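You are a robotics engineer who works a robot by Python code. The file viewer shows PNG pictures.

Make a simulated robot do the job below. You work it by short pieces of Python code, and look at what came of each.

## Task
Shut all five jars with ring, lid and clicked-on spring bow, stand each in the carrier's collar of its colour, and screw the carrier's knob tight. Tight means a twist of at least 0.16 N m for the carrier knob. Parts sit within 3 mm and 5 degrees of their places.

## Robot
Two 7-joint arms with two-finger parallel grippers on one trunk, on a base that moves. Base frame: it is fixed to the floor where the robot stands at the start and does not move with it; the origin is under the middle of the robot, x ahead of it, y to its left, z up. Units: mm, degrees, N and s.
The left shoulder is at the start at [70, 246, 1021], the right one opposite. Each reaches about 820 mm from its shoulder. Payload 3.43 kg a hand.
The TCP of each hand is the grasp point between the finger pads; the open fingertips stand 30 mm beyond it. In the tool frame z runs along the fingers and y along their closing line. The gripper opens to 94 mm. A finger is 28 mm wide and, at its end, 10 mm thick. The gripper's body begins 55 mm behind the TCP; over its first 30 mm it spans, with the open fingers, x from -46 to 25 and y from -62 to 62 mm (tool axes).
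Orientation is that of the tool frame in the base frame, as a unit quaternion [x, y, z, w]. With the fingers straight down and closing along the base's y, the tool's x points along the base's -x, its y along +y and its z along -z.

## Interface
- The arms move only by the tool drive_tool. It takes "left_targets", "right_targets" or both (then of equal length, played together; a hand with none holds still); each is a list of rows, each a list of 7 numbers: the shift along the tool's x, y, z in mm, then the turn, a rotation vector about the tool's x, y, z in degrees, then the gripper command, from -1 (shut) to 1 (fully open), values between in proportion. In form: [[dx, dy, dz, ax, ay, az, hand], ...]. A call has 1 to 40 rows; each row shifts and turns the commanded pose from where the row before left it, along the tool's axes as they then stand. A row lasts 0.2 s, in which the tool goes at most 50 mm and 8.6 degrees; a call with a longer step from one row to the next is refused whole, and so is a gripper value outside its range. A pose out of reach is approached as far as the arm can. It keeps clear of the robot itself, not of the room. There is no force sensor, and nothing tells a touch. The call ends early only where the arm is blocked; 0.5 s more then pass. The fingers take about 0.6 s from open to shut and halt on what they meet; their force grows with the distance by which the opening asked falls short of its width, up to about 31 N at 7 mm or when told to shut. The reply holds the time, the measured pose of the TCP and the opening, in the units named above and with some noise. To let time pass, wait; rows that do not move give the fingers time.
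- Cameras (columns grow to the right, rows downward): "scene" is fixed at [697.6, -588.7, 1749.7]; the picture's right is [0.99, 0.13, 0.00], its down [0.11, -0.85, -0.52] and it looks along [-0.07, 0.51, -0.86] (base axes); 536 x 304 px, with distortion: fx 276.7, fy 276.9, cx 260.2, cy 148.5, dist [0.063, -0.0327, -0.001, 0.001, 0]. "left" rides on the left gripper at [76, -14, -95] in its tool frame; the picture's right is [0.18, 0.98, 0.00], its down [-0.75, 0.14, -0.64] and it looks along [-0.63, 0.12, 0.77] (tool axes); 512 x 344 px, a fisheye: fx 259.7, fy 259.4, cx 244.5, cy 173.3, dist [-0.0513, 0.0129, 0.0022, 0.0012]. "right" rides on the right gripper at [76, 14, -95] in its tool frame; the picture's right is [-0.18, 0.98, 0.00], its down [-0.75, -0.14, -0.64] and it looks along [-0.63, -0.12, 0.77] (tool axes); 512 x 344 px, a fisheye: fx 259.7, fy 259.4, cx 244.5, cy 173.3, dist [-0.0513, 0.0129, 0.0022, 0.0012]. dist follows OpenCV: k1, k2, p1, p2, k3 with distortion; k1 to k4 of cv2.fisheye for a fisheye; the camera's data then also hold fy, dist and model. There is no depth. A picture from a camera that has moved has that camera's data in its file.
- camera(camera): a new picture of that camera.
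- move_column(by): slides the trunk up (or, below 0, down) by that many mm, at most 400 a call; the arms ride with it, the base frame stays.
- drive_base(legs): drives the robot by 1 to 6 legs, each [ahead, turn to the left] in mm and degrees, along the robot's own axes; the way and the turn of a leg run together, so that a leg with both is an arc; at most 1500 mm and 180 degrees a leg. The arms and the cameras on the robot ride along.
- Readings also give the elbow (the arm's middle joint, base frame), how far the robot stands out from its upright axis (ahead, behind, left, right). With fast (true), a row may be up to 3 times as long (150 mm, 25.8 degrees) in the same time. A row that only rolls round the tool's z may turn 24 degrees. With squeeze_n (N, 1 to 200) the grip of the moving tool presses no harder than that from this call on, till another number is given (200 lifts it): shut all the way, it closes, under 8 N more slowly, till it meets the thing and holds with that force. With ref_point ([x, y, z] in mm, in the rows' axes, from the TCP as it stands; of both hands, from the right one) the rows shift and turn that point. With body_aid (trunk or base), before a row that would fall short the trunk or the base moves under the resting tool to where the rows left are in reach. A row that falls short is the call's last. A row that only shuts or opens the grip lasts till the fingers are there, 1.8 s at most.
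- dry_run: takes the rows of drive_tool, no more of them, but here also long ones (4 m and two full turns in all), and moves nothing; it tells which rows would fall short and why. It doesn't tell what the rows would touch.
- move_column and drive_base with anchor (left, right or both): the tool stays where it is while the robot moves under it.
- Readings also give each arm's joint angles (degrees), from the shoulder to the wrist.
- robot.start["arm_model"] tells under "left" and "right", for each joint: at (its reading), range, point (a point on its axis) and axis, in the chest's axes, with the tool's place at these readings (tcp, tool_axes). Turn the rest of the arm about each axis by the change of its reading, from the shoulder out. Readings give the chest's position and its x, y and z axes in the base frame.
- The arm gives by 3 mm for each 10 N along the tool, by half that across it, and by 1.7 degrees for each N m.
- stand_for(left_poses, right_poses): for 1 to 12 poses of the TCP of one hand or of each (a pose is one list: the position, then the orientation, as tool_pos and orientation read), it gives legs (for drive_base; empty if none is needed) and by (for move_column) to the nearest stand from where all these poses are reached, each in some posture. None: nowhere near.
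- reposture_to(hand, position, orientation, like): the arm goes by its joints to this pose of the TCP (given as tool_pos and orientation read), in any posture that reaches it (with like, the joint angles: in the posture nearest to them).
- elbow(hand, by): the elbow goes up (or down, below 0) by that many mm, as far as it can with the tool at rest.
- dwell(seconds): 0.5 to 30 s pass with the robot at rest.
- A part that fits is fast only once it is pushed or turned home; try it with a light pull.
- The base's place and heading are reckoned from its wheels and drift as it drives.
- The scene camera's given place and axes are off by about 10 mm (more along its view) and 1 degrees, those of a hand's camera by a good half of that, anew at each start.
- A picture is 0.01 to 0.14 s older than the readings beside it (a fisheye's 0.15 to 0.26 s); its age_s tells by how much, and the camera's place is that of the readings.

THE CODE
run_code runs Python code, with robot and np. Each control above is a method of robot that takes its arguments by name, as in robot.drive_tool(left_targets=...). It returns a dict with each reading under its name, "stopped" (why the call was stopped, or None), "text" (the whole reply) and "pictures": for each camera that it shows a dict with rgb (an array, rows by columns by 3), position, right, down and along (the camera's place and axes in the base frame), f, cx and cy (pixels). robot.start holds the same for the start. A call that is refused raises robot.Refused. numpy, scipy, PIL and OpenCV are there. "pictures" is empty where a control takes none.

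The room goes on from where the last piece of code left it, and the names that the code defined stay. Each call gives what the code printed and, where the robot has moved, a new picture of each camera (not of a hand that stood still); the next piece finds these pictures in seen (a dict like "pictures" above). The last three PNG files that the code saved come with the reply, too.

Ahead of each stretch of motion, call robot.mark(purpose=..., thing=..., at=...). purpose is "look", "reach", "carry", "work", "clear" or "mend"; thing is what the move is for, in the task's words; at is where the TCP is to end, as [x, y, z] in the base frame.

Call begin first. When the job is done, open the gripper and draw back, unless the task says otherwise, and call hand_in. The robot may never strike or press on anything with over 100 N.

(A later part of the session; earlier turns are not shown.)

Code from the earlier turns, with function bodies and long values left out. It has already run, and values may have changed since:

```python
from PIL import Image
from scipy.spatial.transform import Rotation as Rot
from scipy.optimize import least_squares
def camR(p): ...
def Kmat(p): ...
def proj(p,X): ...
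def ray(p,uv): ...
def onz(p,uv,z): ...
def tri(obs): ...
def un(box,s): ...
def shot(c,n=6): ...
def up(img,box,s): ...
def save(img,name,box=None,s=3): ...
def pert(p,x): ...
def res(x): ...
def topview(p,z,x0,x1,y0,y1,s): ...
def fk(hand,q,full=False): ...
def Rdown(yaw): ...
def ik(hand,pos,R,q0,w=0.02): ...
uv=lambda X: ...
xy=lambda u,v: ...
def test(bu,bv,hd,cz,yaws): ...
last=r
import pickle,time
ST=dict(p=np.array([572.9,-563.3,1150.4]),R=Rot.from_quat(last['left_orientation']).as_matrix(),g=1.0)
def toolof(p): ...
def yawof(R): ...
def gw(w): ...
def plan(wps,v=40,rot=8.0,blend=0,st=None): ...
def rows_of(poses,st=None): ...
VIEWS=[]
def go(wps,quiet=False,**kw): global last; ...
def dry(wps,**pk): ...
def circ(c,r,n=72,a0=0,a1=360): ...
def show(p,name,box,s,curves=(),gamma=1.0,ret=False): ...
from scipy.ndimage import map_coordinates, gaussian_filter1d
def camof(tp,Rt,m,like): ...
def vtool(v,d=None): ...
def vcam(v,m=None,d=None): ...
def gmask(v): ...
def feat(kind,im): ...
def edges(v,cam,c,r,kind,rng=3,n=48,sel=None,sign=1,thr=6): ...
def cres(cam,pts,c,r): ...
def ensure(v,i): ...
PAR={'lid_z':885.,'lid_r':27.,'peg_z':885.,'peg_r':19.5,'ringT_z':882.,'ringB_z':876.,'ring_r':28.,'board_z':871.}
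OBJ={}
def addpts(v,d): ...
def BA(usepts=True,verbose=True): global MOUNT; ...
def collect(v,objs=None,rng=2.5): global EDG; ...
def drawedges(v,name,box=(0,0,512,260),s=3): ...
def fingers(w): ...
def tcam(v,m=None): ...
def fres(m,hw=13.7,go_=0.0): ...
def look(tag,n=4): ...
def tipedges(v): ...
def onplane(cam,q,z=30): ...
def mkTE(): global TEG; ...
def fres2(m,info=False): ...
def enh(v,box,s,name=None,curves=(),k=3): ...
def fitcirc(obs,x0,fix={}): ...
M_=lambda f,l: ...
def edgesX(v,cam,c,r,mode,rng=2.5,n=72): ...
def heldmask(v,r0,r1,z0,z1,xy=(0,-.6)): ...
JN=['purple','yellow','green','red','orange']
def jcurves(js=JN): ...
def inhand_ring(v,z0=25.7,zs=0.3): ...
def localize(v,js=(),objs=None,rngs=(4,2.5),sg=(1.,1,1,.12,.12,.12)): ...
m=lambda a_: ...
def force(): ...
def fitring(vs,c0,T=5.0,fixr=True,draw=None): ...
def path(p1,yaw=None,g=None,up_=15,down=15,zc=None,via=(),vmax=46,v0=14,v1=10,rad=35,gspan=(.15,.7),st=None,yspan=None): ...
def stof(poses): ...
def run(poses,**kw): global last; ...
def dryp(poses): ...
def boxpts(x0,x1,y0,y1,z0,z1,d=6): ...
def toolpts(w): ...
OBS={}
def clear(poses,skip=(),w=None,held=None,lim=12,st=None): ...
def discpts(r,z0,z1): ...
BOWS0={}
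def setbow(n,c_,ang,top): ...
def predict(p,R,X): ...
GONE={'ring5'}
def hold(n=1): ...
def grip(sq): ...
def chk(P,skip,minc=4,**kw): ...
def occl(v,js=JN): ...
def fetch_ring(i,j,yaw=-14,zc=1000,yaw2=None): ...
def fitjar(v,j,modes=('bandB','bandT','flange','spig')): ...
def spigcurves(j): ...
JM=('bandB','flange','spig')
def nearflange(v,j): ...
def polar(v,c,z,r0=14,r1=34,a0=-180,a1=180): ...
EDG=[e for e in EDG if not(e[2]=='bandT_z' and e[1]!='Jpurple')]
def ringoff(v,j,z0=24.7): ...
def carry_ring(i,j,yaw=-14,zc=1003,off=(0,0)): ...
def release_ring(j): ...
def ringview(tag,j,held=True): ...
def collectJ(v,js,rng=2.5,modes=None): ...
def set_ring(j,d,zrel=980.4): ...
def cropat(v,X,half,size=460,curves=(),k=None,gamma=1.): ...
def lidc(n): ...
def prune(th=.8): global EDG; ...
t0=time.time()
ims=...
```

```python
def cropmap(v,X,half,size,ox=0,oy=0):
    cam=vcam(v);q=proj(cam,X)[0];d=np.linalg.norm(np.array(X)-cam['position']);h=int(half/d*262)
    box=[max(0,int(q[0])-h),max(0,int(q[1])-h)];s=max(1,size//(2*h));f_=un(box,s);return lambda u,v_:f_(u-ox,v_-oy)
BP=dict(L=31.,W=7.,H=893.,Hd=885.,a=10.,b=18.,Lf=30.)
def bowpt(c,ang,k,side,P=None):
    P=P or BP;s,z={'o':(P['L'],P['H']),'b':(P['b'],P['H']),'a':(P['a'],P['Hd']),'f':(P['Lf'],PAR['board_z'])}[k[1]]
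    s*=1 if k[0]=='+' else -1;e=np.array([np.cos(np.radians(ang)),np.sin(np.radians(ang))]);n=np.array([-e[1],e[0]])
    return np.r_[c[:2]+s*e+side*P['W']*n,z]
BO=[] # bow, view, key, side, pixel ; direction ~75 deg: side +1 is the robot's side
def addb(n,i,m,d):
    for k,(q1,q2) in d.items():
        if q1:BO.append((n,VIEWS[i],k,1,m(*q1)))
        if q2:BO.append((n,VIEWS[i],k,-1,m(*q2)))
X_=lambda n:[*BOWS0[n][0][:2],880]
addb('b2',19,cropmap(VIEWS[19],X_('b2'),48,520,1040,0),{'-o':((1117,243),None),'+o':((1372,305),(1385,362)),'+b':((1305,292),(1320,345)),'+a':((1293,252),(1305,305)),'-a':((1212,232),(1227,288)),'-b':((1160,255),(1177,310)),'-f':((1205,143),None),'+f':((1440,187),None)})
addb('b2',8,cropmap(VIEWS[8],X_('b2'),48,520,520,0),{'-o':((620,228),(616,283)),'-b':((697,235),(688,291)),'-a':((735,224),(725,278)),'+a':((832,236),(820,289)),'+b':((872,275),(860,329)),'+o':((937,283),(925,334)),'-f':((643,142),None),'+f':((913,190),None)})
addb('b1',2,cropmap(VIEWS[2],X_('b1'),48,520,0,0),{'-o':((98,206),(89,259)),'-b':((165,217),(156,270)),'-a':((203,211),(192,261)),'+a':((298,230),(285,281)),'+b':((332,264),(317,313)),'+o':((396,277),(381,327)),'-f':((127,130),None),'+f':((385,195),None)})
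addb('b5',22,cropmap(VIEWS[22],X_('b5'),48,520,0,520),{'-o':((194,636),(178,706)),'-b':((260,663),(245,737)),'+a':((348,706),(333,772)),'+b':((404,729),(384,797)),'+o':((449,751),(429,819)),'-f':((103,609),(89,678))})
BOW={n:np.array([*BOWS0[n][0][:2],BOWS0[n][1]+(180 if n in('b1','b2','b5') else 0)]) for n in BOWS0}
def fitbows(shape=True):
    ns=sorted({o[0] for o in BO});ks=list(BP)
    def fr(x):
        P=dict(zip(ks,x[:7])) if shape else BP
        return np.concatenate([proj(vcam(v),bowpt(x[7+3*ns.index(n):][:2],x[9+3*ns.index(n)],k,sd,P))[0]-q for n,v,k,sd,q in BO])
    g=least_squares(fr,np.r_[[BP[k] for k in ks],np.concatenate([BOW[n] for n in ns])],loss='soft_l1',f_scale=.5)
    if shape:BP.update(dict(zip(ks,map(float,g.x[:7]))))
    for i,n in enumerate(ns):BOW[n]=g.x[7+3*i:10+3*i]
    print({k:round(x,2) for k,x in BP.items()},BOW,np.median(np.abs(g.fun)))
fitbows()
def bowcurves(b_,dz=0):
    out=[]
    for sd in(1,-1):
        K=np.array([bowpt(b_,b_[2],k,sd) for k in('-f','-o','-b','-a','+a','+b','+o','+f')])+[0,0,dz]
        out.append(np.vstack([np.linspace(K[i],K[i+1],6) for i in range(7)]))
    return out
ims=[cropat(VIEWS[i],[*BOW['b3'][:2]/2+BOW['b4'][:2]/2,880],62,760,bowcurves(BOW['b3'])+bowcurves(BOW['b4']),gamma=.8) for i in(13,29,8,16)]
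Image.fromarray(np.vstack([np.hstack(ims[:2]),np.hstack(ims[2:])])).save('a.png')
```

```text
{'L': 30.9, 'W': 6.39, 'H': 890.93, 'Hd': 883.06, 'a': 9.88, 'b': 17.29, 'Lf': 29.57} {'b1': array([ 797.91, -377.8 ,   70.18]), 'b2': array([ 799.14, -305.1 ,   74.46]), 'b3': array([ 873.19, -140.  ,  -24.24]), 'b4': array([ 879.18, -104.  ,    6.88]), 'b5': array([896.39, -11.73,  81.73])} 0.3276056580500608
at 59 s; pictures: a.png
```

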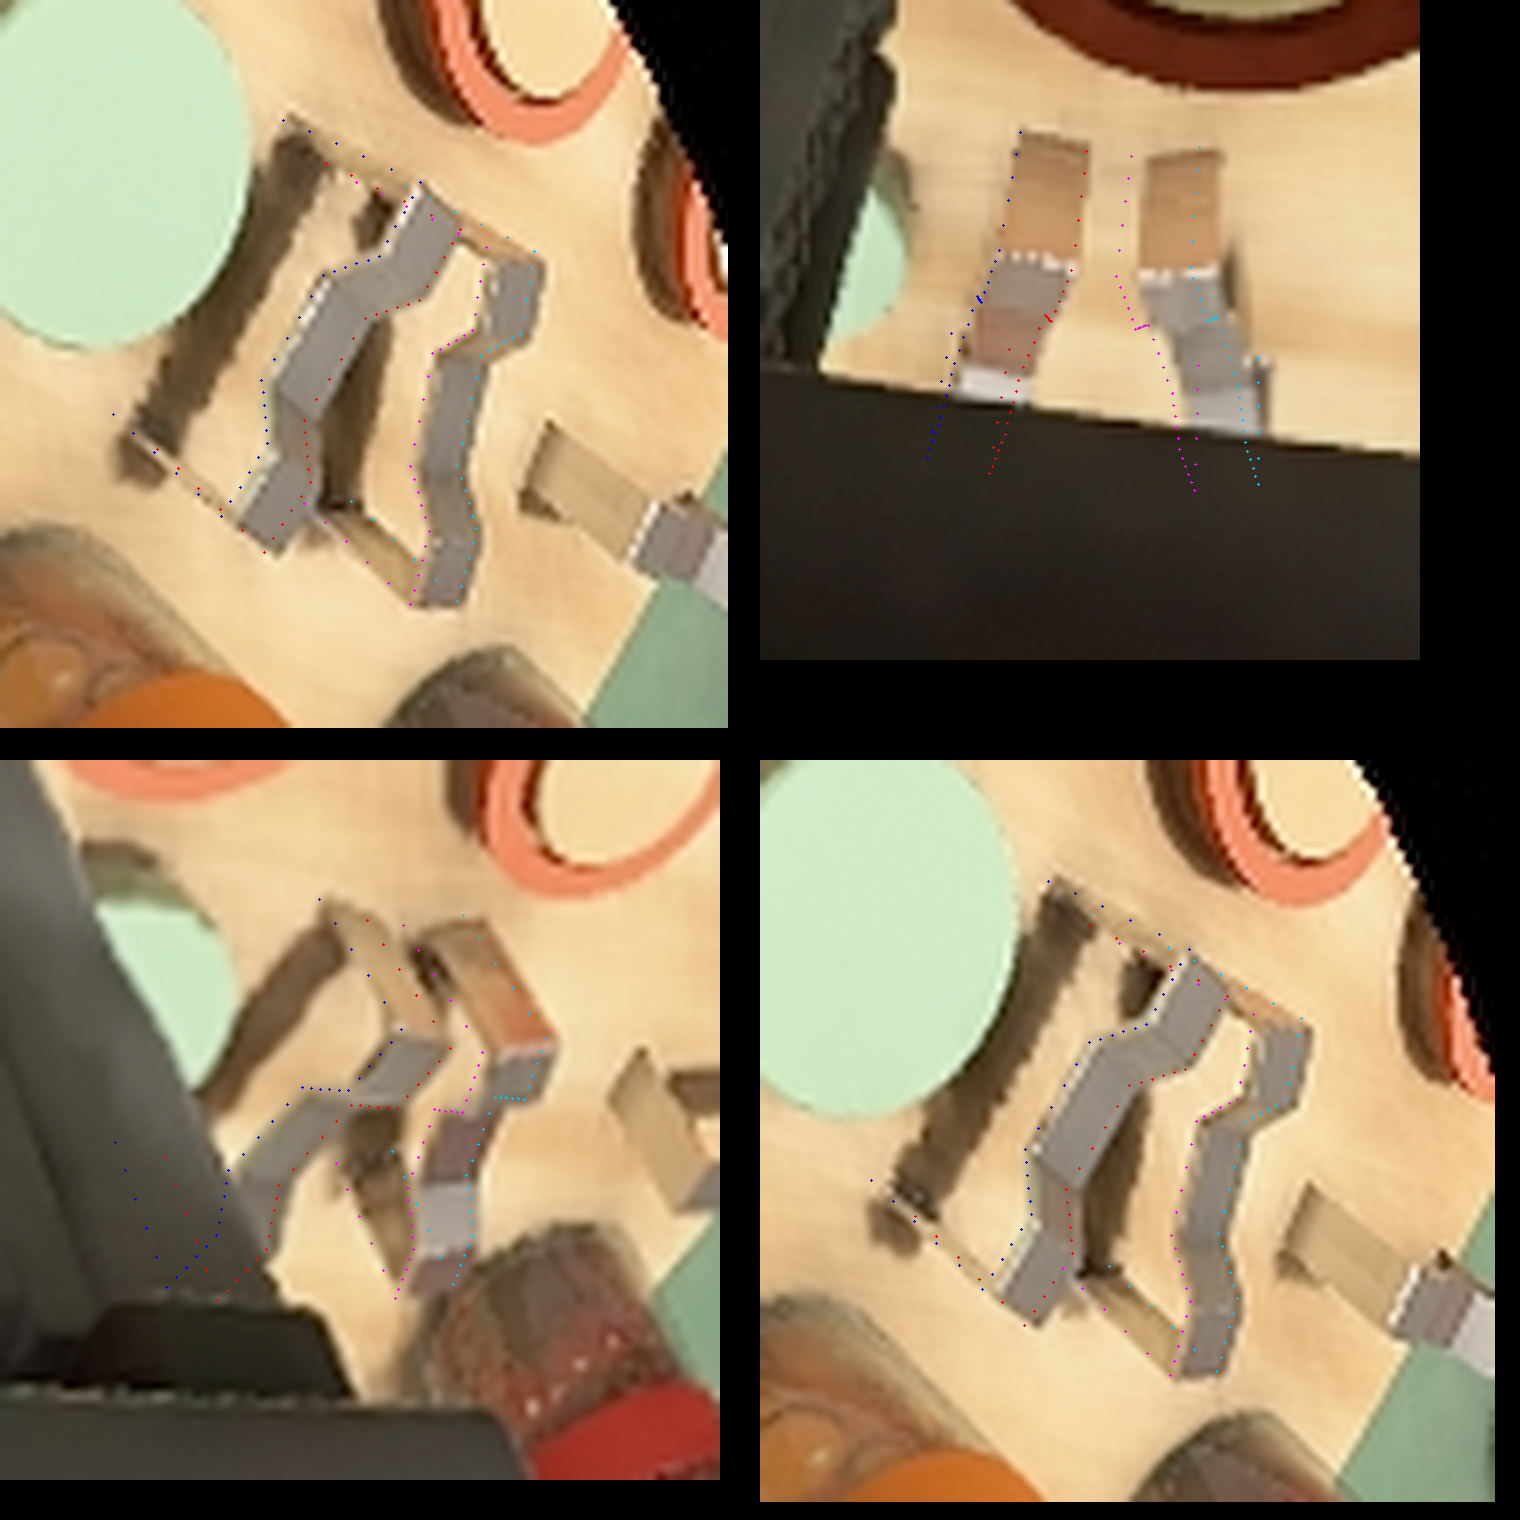

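```python
mid=[*BOW['b3'][:2]/2+BOW['b4'][:2]/2,880]
m13=cropmap(VIEWS[13],mid,62,760,0,0);m29=cropmap(VIEWS[29],mid,62,760,760,0);m8=cropmap(VIEWS[8],mid,62,760,0,760)
addb('b3',13,m13,{'-o':((462,229),(423,184)),'+o':((277,554),(236,517)),'-a':((368,318),(328,275)),'+a':((318,421),(277,387))})
addb('b4',13,m13,{'-o':((543,262),(497,253)),'+o':((463,606),(420,604)),'-b':((531,338),(486,330))})
addb('b3',29,m29,{'-o':((1076,268),(1002,255))});addb('b4',29,m29,{'-o':((1217,269),(1142,277))})
addb('b4',8,m8,{'-o':((556,1043),(497,1053))})
fitbows(False)
def setbow(n,b_,top,base=None):
    for k in range(-6,7):OBS['%s#%d'%(n,k)]=(b_[0]+k*4.3*np.cos(np.radians(b_[2])),b_[1]+k*4.3*np.sin(np.radians(b_[2])),7,top)
for k in [k for k in OBS if '#' in k]:del OBS[k]
for n in BOW:setbow(n,BOW[n],891)
for j in JN:OBS[j]=(*OBJ['J'+j],28.2,953.5);OBS[j+'#band']=(*OBJ['J'+j],29.5,925)
for n in'ABCDE':OBS['lid'+n]=(*OBJ['lid'+n],27.7,876.5)
for i in range(1,6):OBS['ring%d'%i]=(*OBJ['peg%d'%i],19,875);OBS['ring%d#b'%i]=(*OBJ['peg%d'%i],24,869.5)
def at(p,yaw,w,skip):
    s=dict(p=np.array(p,float),R=Rdown(yaw),g=gw(w));c_=clear([(s['p'],s['R'],s['g'])],skip,st=s,lim=25)
    return min([(v[0],k) for k,v in c_.items()],default=(25,''))
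for n in'ABCDE':
    print(n,[(y,at([*OBJ['lid'+n],899.5],y,65,['lid'+n])) for y in(-120,-105,-90,-75,-60,-45,-30,-14,0,15,30)])
for n in BOW:
    sk=[k for k in OBS if k.startswith(n)]
    print(n,BOW[n],[(round(y),at([*BOW[n][:2],911],y,24,sk+['lid'+c_ for c_ in'ABCDE'])) for y in(BOW[n][2],BOW[n][2]-180)])
```

```text
{'L': 30.9, 'W': 6.39, 'H': 890.93, 'Hd': 883.06, 'a': 9.88, 'b': 17.29, 'Lf': 29.57} {'b1': array([ 797.91, -377.8 ,   70.18]), 'b2': array([ 799.14, -305.1 ,   74.46]), 'b3': array([ 873.34, -138.01,  -21.85]), 'b4': array([ 879.78, -100.83,    5.43]), 'b5': array([896.39, -11.73,  81.73])} 0.31580930889484193
A [(-120, (10.4, ('ring4', 'finger'))), (-105, (8.5, ('ring4', 'finger'))), (-90, (10.6, ('ring4', 'finger'))), (-75, (8.4, ('ring4', 'finger'))), (-60, (10.5, ('ring4', 'finger'))), (-45, (11.7, ('purple', 'body'))), (-30, (21.4, ('purple', 'body'))), (-14, (25, '')), (0, (22.1, ('purple', 'body'))), (15, (22.1, ('purple', 'body'))), (30, (25, ''))]
B [(-120, (5.1, ('ring3', 'finger'))), (-105, (7.3, ('ring3', 'finger'))), (-90, (5.7, ('ring3', 'finger'))), (-75, (6.6, ('ring3', 'finger'))), (-60, (4.0, ('green', 'body'))), (-45, (1.0, ('green', 'body'))), (-30, (-5.0, ('green', 'finger'))), (-14, (-3.3, ('green', 'finger'))), (0, (-5.1, ('green', 'finger'))), (15, (0.2, ('green', 'finger'))), (30, (1.0, ('green', 'body')))]
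C [(-120, (14.6, ('ring1', 'finger'))), (-105, (16.3, ('ring1', 'finger'))), (-90, (14.8, ('ring1', 'finger'))), (-75, (13.9, ('green', 'body'))), (-60, (1.0, ('green', 'body'))), (-45, (1.0, ('green', 'body'))), (-30, (1.2, ('green', 'body'))), (-14, (6.5, ('green', 'body'))), (0, (5.4, ('green', 'body'))), (15, (2.3, ('green', 'body'))), (30, (10.8, ('green', 'body')))]
D [(-120, (2.3, ('ring3', 'finger'))), (-105, (1.0, ('orange', 'body'))), (-90, (1.4, ('orange', 'body'))), (-75, (1.8, ('ring3', 'finger'))), (-60, (-1.8, ('b3', 'finger'))), (-45, (-4.9, ('b3', 'finger'))), (-30, (-4.7, ('b3', 'finger'))), (-14, (-4.0, ('b3', 'finger'))), (0, (-4.8, ('b3', 'finger'))), (15, (-2.5, ('b3', 'finger'))), (30, (3.3, ('b3', 'finger')))]
E [(-120, (21.1, ('b1', 'finger'))), (-105, (19.3, ('b1', 'finger'))), (-90, (24.1, ('b1', 'finger'))), (-75, (25, '')), (-60, (16.2, ('yellow', 'body'))), (-45, (2.2, ('yellow', 'body'))), (-30, (1.0, ('yellow', 'body'))), (-14, (2.4, ('yellow', 'body'))), (0, (1.1, ('yellow', 'body'))), (15, (1.0, ('yellow', 'body'))), (30, (1.0, ('yellow', 'body')))]
b1 [ 797.91 -377.8    70.18] [(70, (12.5, ('yellow', 'body'))), (-110, (12.5, ('yellow', 'body')))]
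b2 [ 799.14 -305.1    74.46] [(74, (12.5, ('yellow', 'body'))), (-106, (12.5, ('yellow', 'body')))]
b3 [ 873.34 -138.01  -21.85] [(-22, (1.0, ('b4', 'finger'))), (-202, (1.0, ('b4', 'finger')))]
b4 [ 879.78 -100.83    5.43] [(5, (1.3, ('b3', 'finger'))), (-175, (1.3, ('b3', 'finger')))]
b5 [896.39 -11.73  81.73] [(82, (5.4, ('red', 'finger'))), (-98, (5.4, ('red', 'finger')))]
at 59 s; pictures: none, as the robot has not moved
```

```python
def colour_edges(v,cam,model,t,r,rng,thr=6):
    im=v['rgb'].astype(float);q=proj(cam,model(t,r));T=proj(cam,model(t+.01,r))-q;T/=np.linalg.norm(T,axis=1)[:,None];N=np.c_[T[:,1],-T[:,0]]
    N*=np.sign(np.sum(N*(proj(cam,model(t,r+.3))-q),1))[:,None];s=np.arange(-rng-1,rng+1.01,.25);out=[]
    for i in range(len(t)):
        P=q[i]+s[:,None]*N[i]
        if P.min()<1 or P[:,0].max()>510 or P[:,1].max()>342:continue
        C=np.stack([np.mean([map_coordinates(im[...,k],(P+a_*T[i])[:,::-1].T,order=1) for a_ in(-.8,0,.8)],0) for k in range(3)],1)
        g=np.linalg.norm(gaussian_filter1d(C,2.4,order=1,axis=0),axis=1)*4;j=4+np.argmax(g[4:-4])
        if g[j]<thr or g[j]<g[j-1] or g[j]<g[j+1]:continue
        out.append((t[i],*(q[i]+N[i]*(s[j]+.125*(g[j-1]-g[j+1])/(g[j-1]-2*g[j]+g[j+1]-1e-9))),*N[i]))
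    return np.array(out).reshape(-1,5)
def inhand_lid(v,x0=None,rl=27.72,zs=1.0,draw=None):
    cam=tcam(v);x=np.array(x0 if x0 is not None else[0,0,23.2,0,0],float);z0=x[2]
    def mk(x):
        Rr=Rot.from_euler('yx',x[3:5],degrees=True).as_matrix();return lambda t,r:np.c_[r*np.cos(t),r*np.sin(t),0*t]@Rr.T+x[:3]
    t=np.radians(np.r_[np.linspace(-78,78,40),np.linspace(102,258,40)])
    for rng in(3.5,2.5,1.5):
        o=colour_edges(v,cam,mk(x),t,rl,rng)
        g=least_squares(lambda x:np.r_[np.sum((proj(cam,mk(x)(o[:,0],rl))-o[:,1:3])*o[:,3:5],1),(x[2]-z0)/zs,x[3]*.5,x[4]*.8],x,loss='soft_l1',f_scale=.3);x=g.x
    if draw:show(cam,draw,(165,30,320,190),6,[mk(x)(np.linspace(0,6.28,60),rl)])
    return x,round(float(np.median(np.abs(g.fun))),2),len(o)
def settle(P,n=3):return P+[P[-1]]*n
BIAS=np.array([.8,0,.6])
def fetch_lid(n,j,yaw,zc=1000,up_=14,bias=BIAS,minc=2.9):
    tgt=np.r_[OBJ['lid'+n],899.6]-bias
    robot.mark(purpose="reach",thing="lid for the %s jar"%j,at=tgt.tolist())
    P=path(tgt,yaw,gw(65),up_=up_,down=30,zc=zc,rad=35,v1=7,yspan=(up_+4,-75));chk(P,['lid'+n],minc=minc);run(P+[P[-1]]);grip(16)
    GONE.add('lid'+n);del OBS['lid'+n]
    v=look('lid%s gripped'%n);v['held']='lid';heldmask(v,0,28.5,22,33);occl(v);localize(v,JN);tp,Rt=vtool(v)
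    print('expected in tool',Rt.T@(np.r_[OBJ['lid'+n],PAR['lid_z']]-tp),'in hand',inhand_lid(v))
    assert 53.5<last['left_grip_width']<57
def lidoff(v,j,draw=None):
    x=inhand_lid(v,draw=draw);tp,Rt=vtool(v);cw=tp+Rt@(x[0][:3]+[0,0,9]);d=OBJ['J'+j]-cw[:2];print('in hand',x,'disc bottom',cw,'correction',d);return d,cw
def carry_lid(n,j,yaw=None,zc=1014,bias=BIAS):
    tgt=np.r_[OBJ['J'+j],998.5]-bias
    robot.mark(purpose="carry",thing="lid onto the %s jar"%j,at=[tgt[0],tgt[1],985.5])
    P=path(tgt,yaw,None,up_=35,down=12,zc=zc,rad=35,v1=7,yspan=(85,-12));chk(P,[j],w=55.4,held=np.vstack([discpts(27.8,23,32),discpts(17,32,40)]),minc=2.9);run(settle(P,2))
    v=look('lid over '+j,6);v['held']='lid';heldmask(v,0,28.5,22,33);occl(v);localize(v,[k for k in JN if k!=j]);fitjar(v,j,('bandB',))
    enh(v,(165,20,320,190),6,'b.png',[circ([*OBJ['J'+j],PAR['flange_z']+4],27.85),circ([*OBJ['J'+j],PAR['flange_z']],PAR['flange_r']),circ([*OBJ['J'+j],PAR['bandB_z']],PAR['band_r'])],k=1.5)
    return lidoff(v,j,'a.png')
fetch_lid('C','red',-14,zc=1003,bias=np.array([1.2,-.8,.8]))
d,cw=carry_lid('C','red',bias=np.array([.9,.6,1.5]))
```

```text
rows 7 clear {('green', 'finger'): (6.3, [731.0, -81.0, 989.0]), ('green', 'body'): (6.9, [746.0, 13.0, 899.0])} every row is in reach
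t 61.5 cmd [746.18  13.39 898.8 ] yaw -14.0 err [1.02 0.31 1.7 ] [ 0.1  -0.13 -0.01] w 65.3 q [155  31 -65 125  39 -22 -47] chest [175.5, -101.2, 1191.5] fk [0.65 0.44 1.62]
t 62.3 cmd [746.18  13.39 898.8 ] yaw -14.0 err [1.32 0.81 1.4 ] [ 0.    0.   -0.01] w 54.7 q [155  32 -65 125  39 -22 -47] chest [175.8, -101.1, 1191.5] fk [0.49 1.71 1.4 ]
view 31 lidC gripped cam-cmd [0.83 0.85 1.07] [ 0.12 -0.21  0.01] fk-cmd [0.49 1.71 1.4 ]
loc lidC gripped tool [747.01  13.79 900.39] tool-cmd [0.82 0.41 1.59] n 24 med 0.23
expected in tool [-0.62 -1.11 24.02] in hand (array([ 0.4 ,  1.11, 22.96,  0.64,  0.42]), 0.32, 74)
rows 10 clear {} every row is in reach
t 64.8 cmd [960.54 -37.1  997.  ] yaw -14.0 err [ 1.86 -0.2   1.3 ] [ 0.    0.   -0.01] w 54.4 q [137  36 -57  74  42 -68  -9] chest [176.0, -101.0, 1190.8] fk [ 0.74 -0.01  0.63]
view 32 lid over red cam-cmd [ 2.02 -0.22  0.74] [ 0.08 -0.11  0.03] fk-cmd [ 0.74 -0.01  0.63]
loc lid over red tool [960.73 -37.64 999.23] tool-cmd [ 0.2  -0.54  2.23] n 54 med 0.23
jar red [961.35 -37.16] [('bandB_z', 25, np.float64(0.0))]
in hand (array([ 0.48,  1.02, 22.87,  1.09, -0.23]), 0.19, 77) disc bottom [960.52 -36.53 967.36] correction [ 0.83 -0.62]
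at 65 s; pictures: scene, left, b.png, a.png
```

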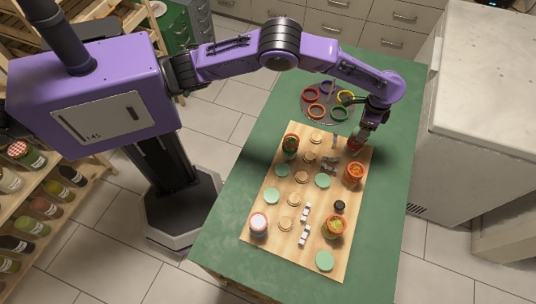

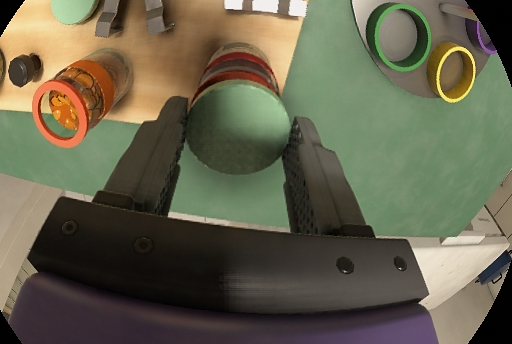

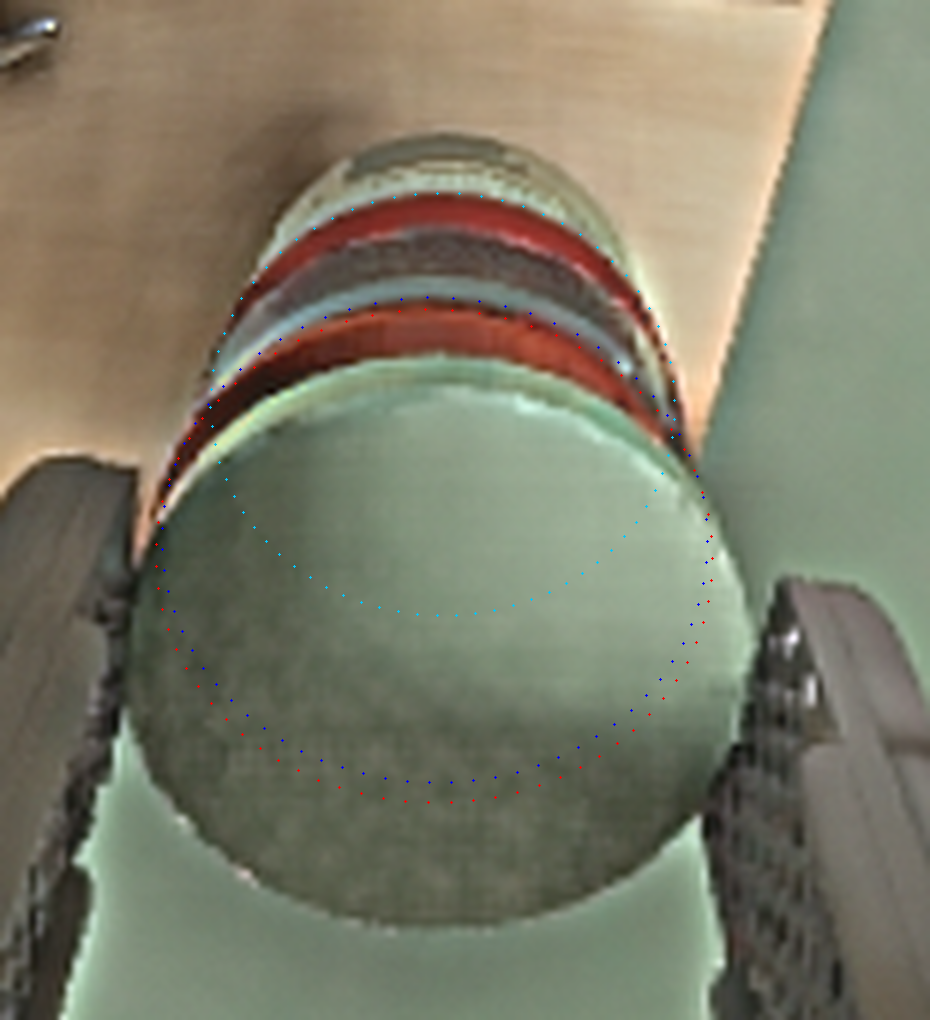

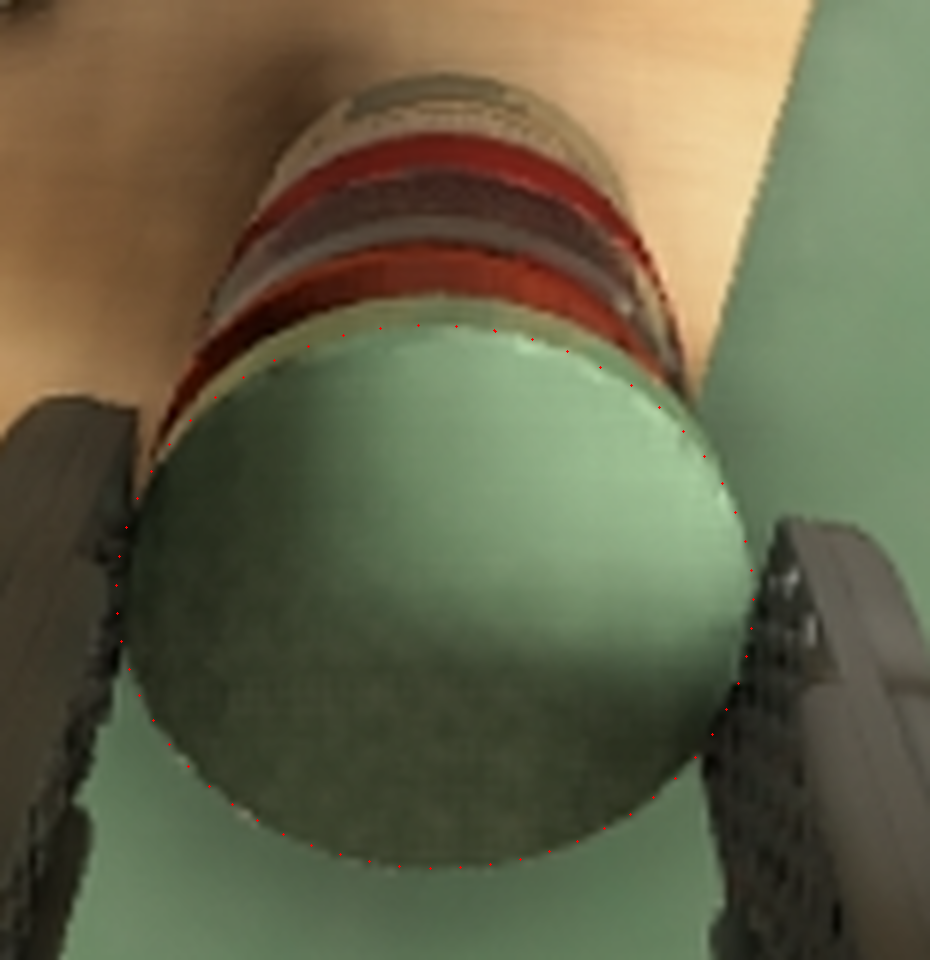

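```python
def lidview(tag,j,held=True):
    v=look(tag,4);v['held']='lid' if held else None;heldmask(v,0,28.5,22,33);occl(v);localize(v,JN,rngs=(3,2));return v
f0=force()[1][2];q=np.r_[ST['p'][:2]+[.6,-.6],988.3]
go([(q+[0,0,6],None,None),(q,None,None,3),(q,None,None)]);print(force(),f0)
if force()[1][2]-f0<1.0:
    q=np.r_[q[:2],983.8];go([(q,None,None,2.5),(q,None,None),(q,None,None),(q,None,None)]);print(force())
v=lidview('lid on red','red');lidoff(v,'red','a.png')
```

```text
t 65.7 cmd [961.14 -37.7  988.3 ] err [1.66 0.4  1.  ] rot [ 0.    0.   -0.01] w 54.4 q [136  36 -57  74  44 -68 -10] cz 1191.6
(array([ 177. , -101.2, 1191.6]), array([1.73, 0.5 , 2.7 ])) 0.6346386224938669
view 33 lid on red cam-cmd [-0.39  0.44  1.72] [ 0.04 -0.17 -0.04] fk-cmd [1.73 0.5  2.7 ]
loc lid on red tool [962.33 -37.67 990.26] tool-cmd [1.19 0.03 1.96] n 79 med 0.28
in hand (array([ 1.  ,  0.65, 22.13,  1.69, -1.31]), 0.35, 74) disc bottom [961.55 -36.82 959.12] correction [-0.2  -0.34]
at 66 s; pictures: scene, left, a.png
```

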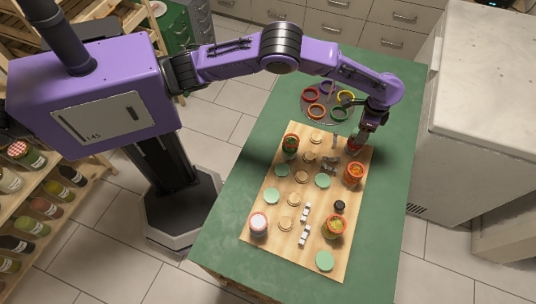

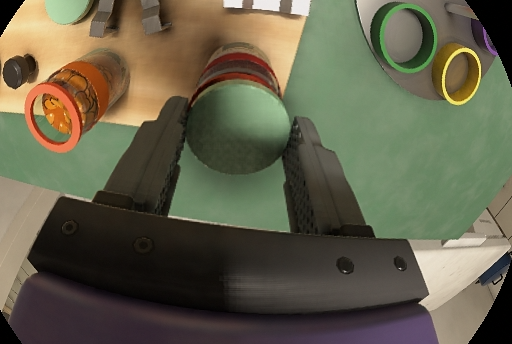

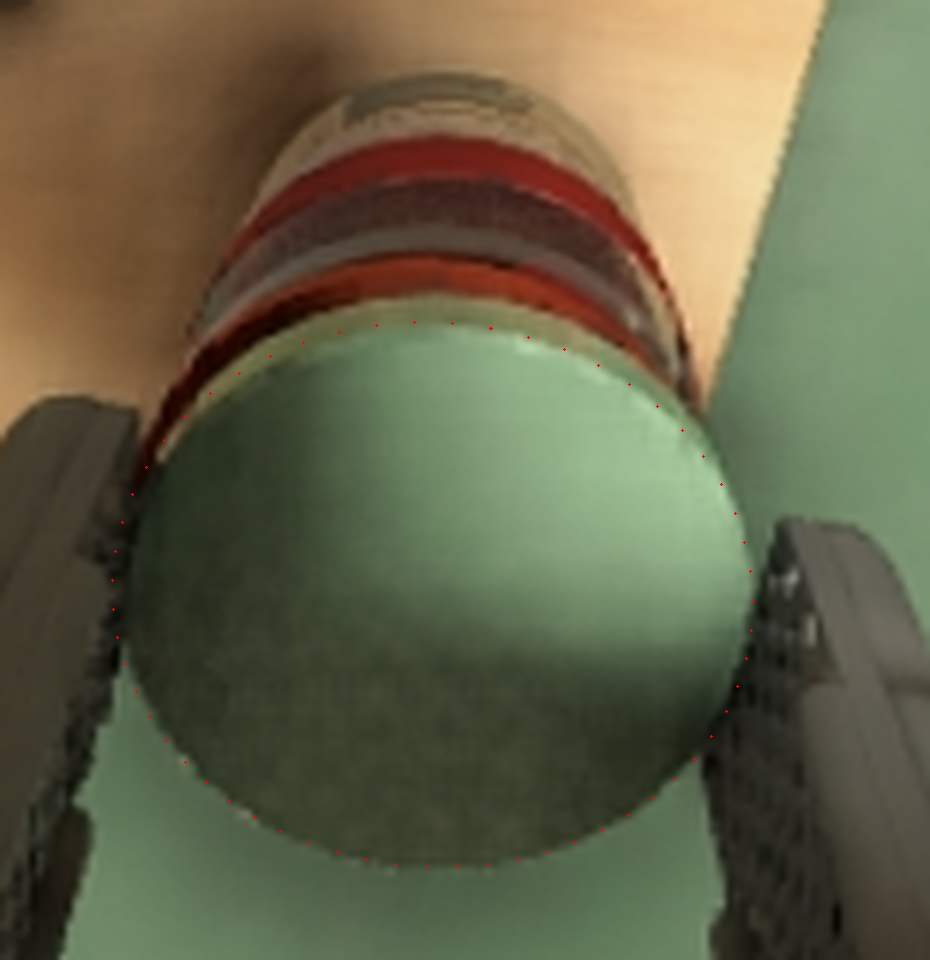

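```python
def dwell(s=.5):
    global last
    last=robot.dwell(seconds=s);print('err',np.array(last['left_tool_pos'])-ST['p'],'force',force(),'w',last['left_grip_width'])
dwell();v=lidview('lid on red 2','red')
```

```text
err [1.66 0.4  0.6 ] force (array([ 177.1, -101.1, 1191.6]), array([1.72, 0.6 , 2.22])) w 54.4
view 34 lid on red 2 cam-cmd [-0.4   0.41  1.32] [ 0.03 -0.16 -0.05] fk-cmd [1.72 0.6  2.22]
loc lid on red 2 tool [962.13 -37.94 988.54] tool-cmd [ 0.99 -0.24  0.24] n 80 med 0.31
at 66 s; pictures: scene
```

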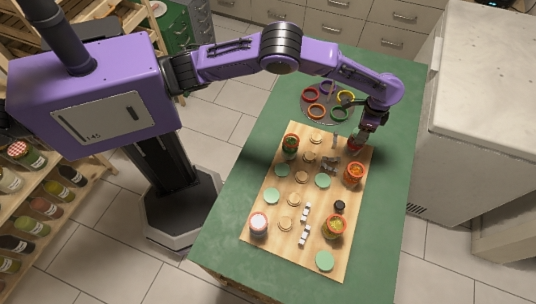

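```python
def lidseat(v,j):
    tp,Rt=vtool(v);x0=Rt.T@(np.r_[OBJ['J'+j],962.3]-tp);x=inhand_lid(v,np.r_[x0,0,0],draw='a.png');cw=tp+Rt@x[0][:3];print('lid top',cw,'off',cw[:2]-OBJ['J'+j],'tilt',x[0][3:5],x[1:]);return cw,x[0][3:5]
def release_lid(j):
    q=ST['p'].copy();robot.mark(purpose="clear",thing="lid on the %s jar"%j,at=q.tolist())
    go([(q,None,gw(66)),(q,None,None),(q,None,None)]);OBS[j]=(*OBJ['J'+j],28.2,962.6)
    return lidseat(lidview('lidded '+j,j,False),j)
q=np.r_[ST['p'][:2],984.6];go([(q,None,None,2),(q,None,None),(q,None,None),(q,None,None)])
v=lidview('lid down red','red');release_lid('red')
```

```text
t 67.3 cmd [961.14 -37.7  984.6 ] err [ 1.16 -0.5   1.7 ] rot [ 0.    0.   -0.01] w 54.4 q [135  36 -57  73  44 -67 -10] cz 1191.6
view 35 lid down red cam-cmd [ 0.94 -0.99  1.04] [ 0.13 -0.19 -0.01] fk-cmd [2.13 0.26 1.95]
loc lid down red tool [962.2  -38.32 984.47] tool-cmd [ 1.06 -0.63 -0.13] n 80 med 0.27
t 68.3 cmd [961.14 -37.7  984.6 ] err [ 1.26 -0.5   1.4 ] rot [ 0.    0.   -0.01] w 65.6 q [135  36 -57  73  44 -67 -10] cz 1191.6
view 36 lidded red cam-cmd [ 1.12 -0.97  0.82] [ 0.14 -0.17 -0.01] fk-cmd [2.13 0.26 1.95]
loc lidded red tool [962.34 -38.33 984.33] tool-cmd [ 1.2  -0.64 -0.27] n 79 med 0.27
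lid top [960.16 -37.12 961.42] off [-1.2   0.04] tilt [-3.53 -1.62] (0.33, 79)
at 68 s; pictures: scene, left, a.png
```

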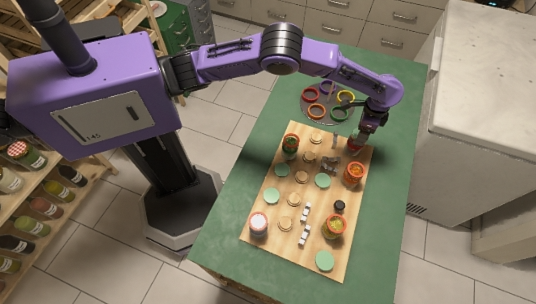

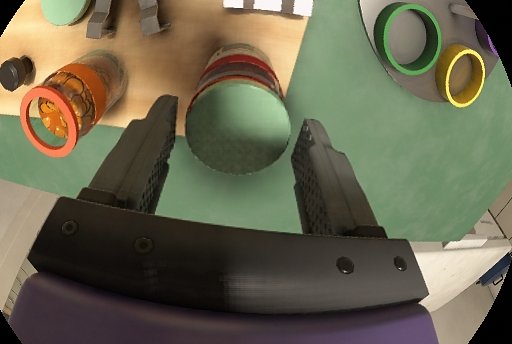

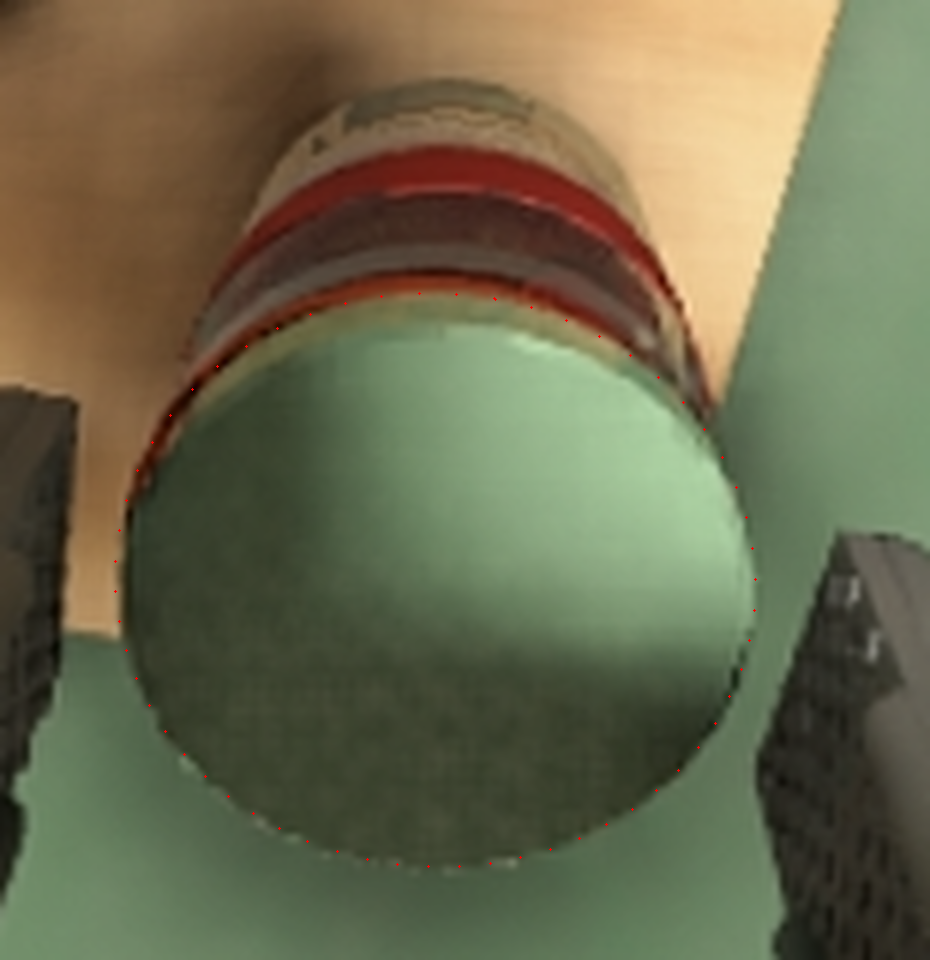

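```python
def inhand_lid(v,x0=None,rl=27.72,zs=1.0,draw=None,T=9.):
    cam=tcam(v);x=np.array(x0 if x0 is not None else[0,.7,23.2,0,0],float);z0=x[2]
    def mk(x):
        Rr=Rot.from_euler('yx',x[3:5],degrees=True).as_matrix();return lambda t,r:np.c_[r*np.cos(t),r*np.sin(t),T*(np.cos(t)>.3)]@Rr.T+x[:3]
    t=np.radians(np.r_[np.linspace(-58,45,34),np.linspace(103,257,44)])
    for rng in(3,2,1.5):
        o=colour_edges(v,cam,mk(x),t,rl,rng)
        g=least_squares(lambda x:np.r_[np.sum((proj(cam,mk(x)(o[:,0],rl))-o[:,1:3])*o[:,3:5],1),(x[2]-z0)/zs,x[3]*.8,x[4]*1.],x,loss='soft_l1',f_scale=.3);x=g.x
    if draw:show(cam,draw,(165,30,320,190),5,[mk(x)(t,rl)])
    return x,round(float(np.median(np.abs(g.fun))),2),len(o)
for i in(31,32,35):print(inhand_lid(VIEWS[i]))
lidseat(VIEWS[36],'red')
fetch_lid('B','green',-102,zc=1012,bias=np.array([1.,0,.5]))
d,cw=carry_lid('B','green',bias=np.array([1.,0,.8]))
```

```text
(array([ 1.8 ,  0.79, 23.09, -3.63, -0.18]), 0.54, 65)
(array([-0.32,  1.24, 23.81,  0.99, -0.03]), 0.14, 78)
(array([-0.36,  1.31, 23.93,  0.89,  0.28]), 0.15, 78)
lid top [962.72 -37.04 960.5 ] off [1.37 0.11] tilt [1.14 0.18] (0.17, 78)
rows 15 clear {('red', 'finger'): (3.3, [959.0, -39.0, 994.0]), ('ring3', 'finger'): (8.4, [710.0, -160.0, 899.0])} every row is in reach
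t 71.9 cmd [ 710.4  -160.16  899.1 ] yaw -102.0 err [1.4  0.76 1.9 ] [ 0.31 -0.2  -0.02] w 65.6 q [149  20 -34 129  10 -17 -81] chest [177.4, -101.1, 1189.9] fk [ 1.81  0.88 -0.09]
t 72.6 cmd [ 710.4  -160.16  899.1 ] yaw -102.0 err [1.3  0.66 2.2 ] [ 0.31 -0.2  -0.02] w 54.8 q [149  20 -34 129  10 -17 -81] chest [177.2, -101.1, 1189.9] fk [1.88 0.43 0.44]
view 37 lidB gripped cam-cmd [0.41 0.22 2.38] [ 0.08 -0.1  -0.14] fk-cmd [1.88 0.43 0.44]
loc lidB gripped tool [ 709.26 -159.32  901.08] tool-cmd [-1.15  0.84  1.98] n 65 med 0.32
expected in tool [-0.47  2.3  24.71] in hand (array([-1.68,  1.21, 25.43,  0.5 , -0.64]), 0.26, 57)
rows 7 clear {} every row is in reach
t 74.6 cmd [730.02 -82.9  997.7 ] yaw -102.0 err [0.98 1.1  1.  ] [ 0.31 -0.2  -0.02] w 55.0 q [ 163    8  -54  133   27  -37 -100] chest [176.8, -100.8, 1192.9] fk [1.8  1.33 2.27]
view 38 lid over green cam-cmd [ 0.5  -0.33  2.49] [ 0.15 -0.14 -0.1 ] fk-cmd [1.8  1.33 2.27]
loc lid over green tool [ 729.49  -82.81 1000.96] tool-cmd [-0.53  0.09  3.26] n 192 med 0.29
jar green [731.2  -83.24] [('bandB_z', 25, np.float64(0.0))]
in hand (array([-0.91,  1.18, 24.01,  0.29,  0.46]), 0.13, 75) disc bottom [730.36 -83.91 967.95] correction [0.84 0.67]
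at 75 s; pictures: scene, left, b.png, a.png
```

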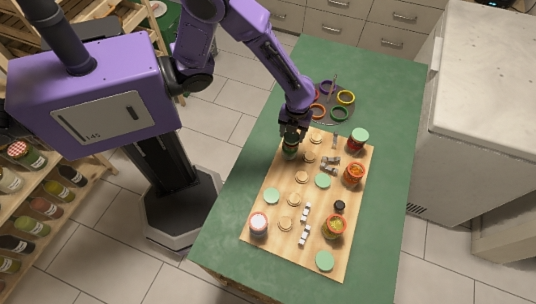

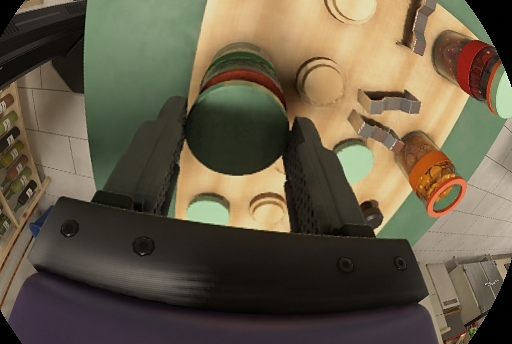

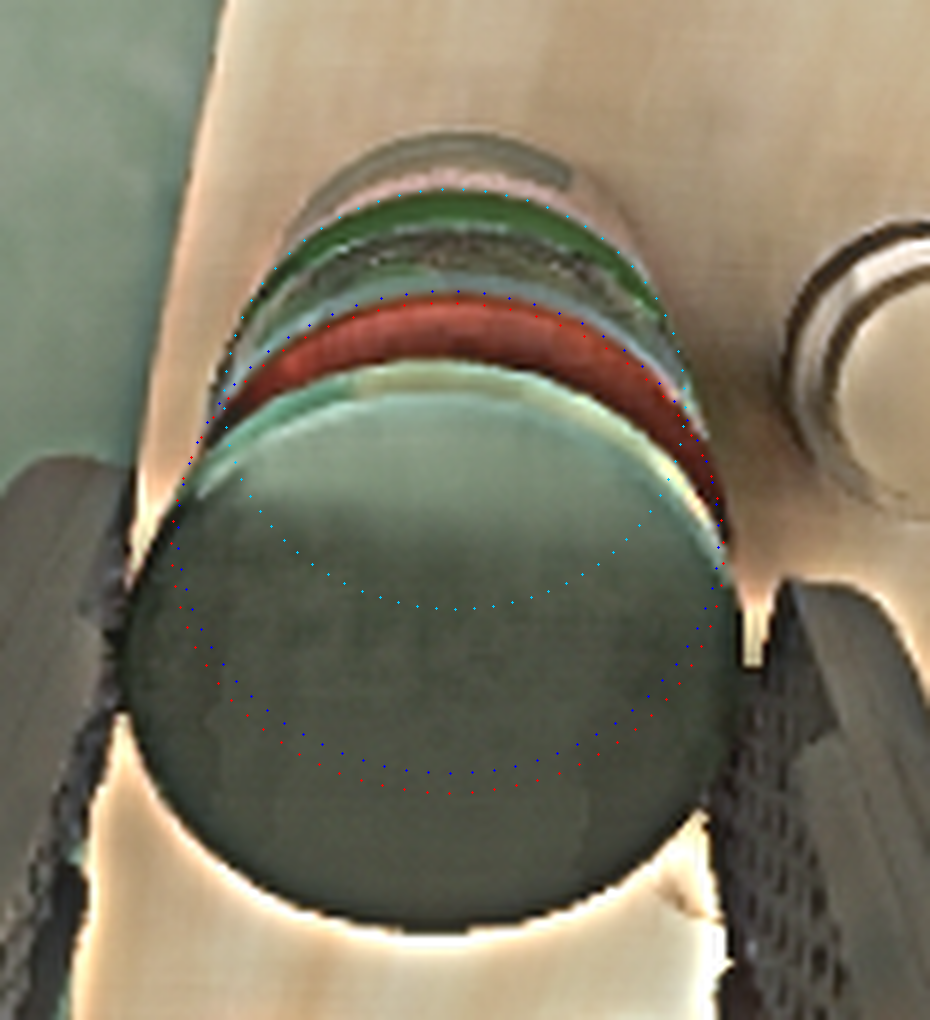

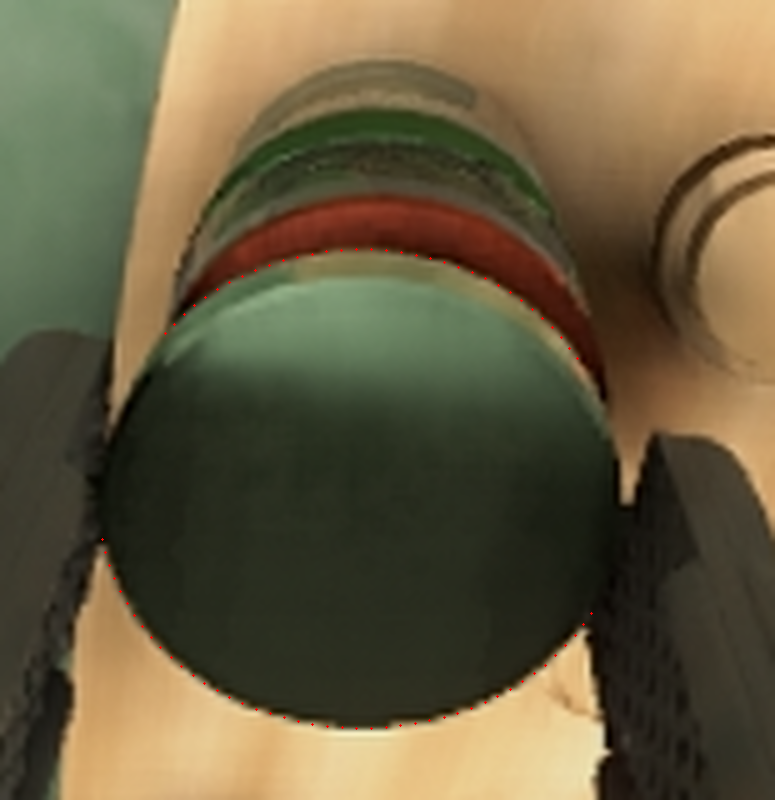

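```python
def set_lid(j,d,cw,extra=0.0):
    q=np.r_[ST['p'][:2]+d,ST['p'][2]-(cw[2]-953.3)-extra]
    go([(q+[0,0,10.5],None,None),(q,None,None,3.5),(q,None,None),(q,None,None),(q,None,None)])
    v=lidview('lid down '+j,j);d,cw=lidoff(v,j)
    if cw[2]>954.8:print('not released');return
    return release_lid(j)
set_lid('green',d,cw,-.3)
```

```text
t 76.0 cmd [730.87 -82.23 983.35] err [2.23 0.03 2.95] rot [ 0.38 -0.28 -0.02] w 55.0 q [ 162   10  -54  132   26  -34 -102] cz 1193.0
view 39 lid down green cam-cmd [ 0.92 -0.42  2.05] [ 0.14 -0.23 -0.08] fk-cmd [2.14 1.37 3.31]
loc lid down green tool [731.18 -81.6  986.01] tool-cmd [0.31 0.63 2.66] n 187 med 0.25
in hand (array([-1.24,  1.27, 24.49,  0.12,  0.69]), 0.14, 75) disc bottom [732.13 -82.98 952.52] correction [-0.93 -0.26]
t 77.2 cmd [730.87 -82.23 983.35] err [0.73 0.03 1.55] rot [ 0.38 -0.28 -0.02] w 66.0 q [ 162   10  -54  133   26  -34 -102] cz 1192.9
view 40 lidded green cam-cmd [ 1.41 -0.14  1.86] [ 0.13 -0.21 -0.07] fk-cmd [1.5  1.09 2.29]
loc lidded green tool [730.52 -81.78 985.2 ] tool-cmd [-0.35  0.44  1.84] n 191 med 0.27
lid top [732.08 -82.81 962.26] off [0.88 0.43] tilt [1.21 0.35] (0.15, 77)
at 77 s; pictures: scene, left, a.png
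```

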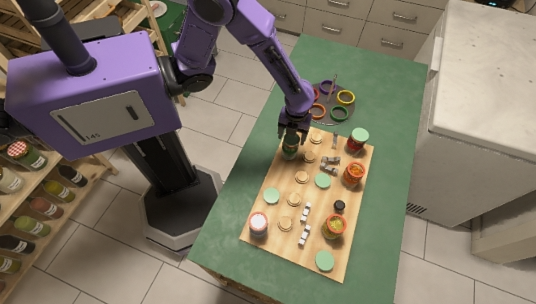

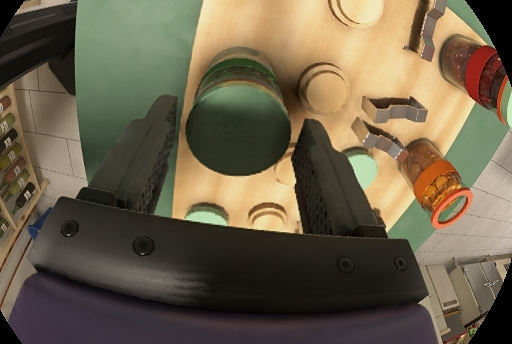

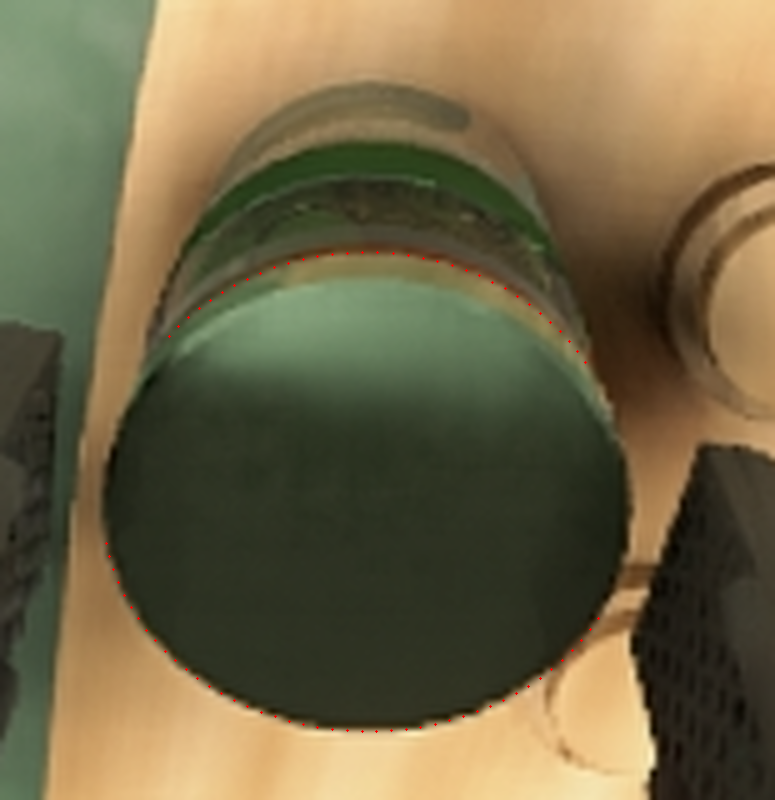

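```python
fetch_lid('A','purple',-102,zc=1008,bias=np.array([0,0.3,1.5]))
d,cw=carry_lid('A','purple',bias=np.array([0,0,1.8]))
```

```text
rows 9 clear {('green', 'finger'): (4.2, [730.0, -85.0, 993.0]), ('ring4', 'finger'): (8.9, [684.0, -261.0, 898.0])} every row is in reach
t 79.5 cmd [ 683.71 -260.99  898.1 ] yaw -102.0 err [0.39 0.49 0.6 ] [ 0.02  0.16 -0.09] w 66.0 q [139   1 -22 123  44 -25 -88] chest [176.9, -100.7, 1192.5] fk [1.38 0.82 1.45]
t 80.6 cmd [ 683.71 -260.99  898.1 ] yaw -102.0 err [0.49 1.19 0.  ] [ 0.    0.   -0.09] w 55.1 q [139   1 -22 123  44 -25 -88] chest [176.5, -100.7, 1192.5] fk [1.16 1.59 1.06]
view 41 lidA gripped cam-cmd [-0.48  1.03  1.4 ] [0.08 0.02 0.03] fk-cmd [1.16 1.59 1.06]
loc lidA gripped tool [ 682.24 -259.6   898.22] tool-cmd [-1.47  1.39  0.12] n 102 med 0.22
expected in tool [-0.76  1.71 21.85] in hand (array([ 0.53,  1.26, 22.93, -4.18,  0.17]), 0.38, 76)
rows 8 clear {} every row is in reach
t 83.1 cmd [ 654.74 -372.77  996.7 ] yaw -102.0 err [ 1.16 -0.43  0.3 ] [ 0.    0.   -0.09] w 55.0 q [148 -10 -13 112  37 -48 -53] chest [174.7, -102.4, 1191.0] fk [-0.64 -1.35 -0.26]
view 42 lid over purple cam-cmd [ 0.15 -0.52 -0.09] [-0.01  0.2  -0.15] fk-cmd [-0.64 -1.35 -0.26]
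loc lid over purple tool [ 654.55 -371.4   997.09] tool-cmd [-0.19  1.37  0.39] n 132 med 0.32
jar purple [ 654.79 -372.88] [('bandB_z', 25, np.float64(0.06))]
in hand (array([-0.54,  1.29, 22.3 ,  0.1 ,  0.08]), 0.11, 76) disc bottom [ 655.62 -372.38  965.8 ] correction [-0.83 -0.49]
at 83 s; pictures: scene, left, b.png, a.png
```

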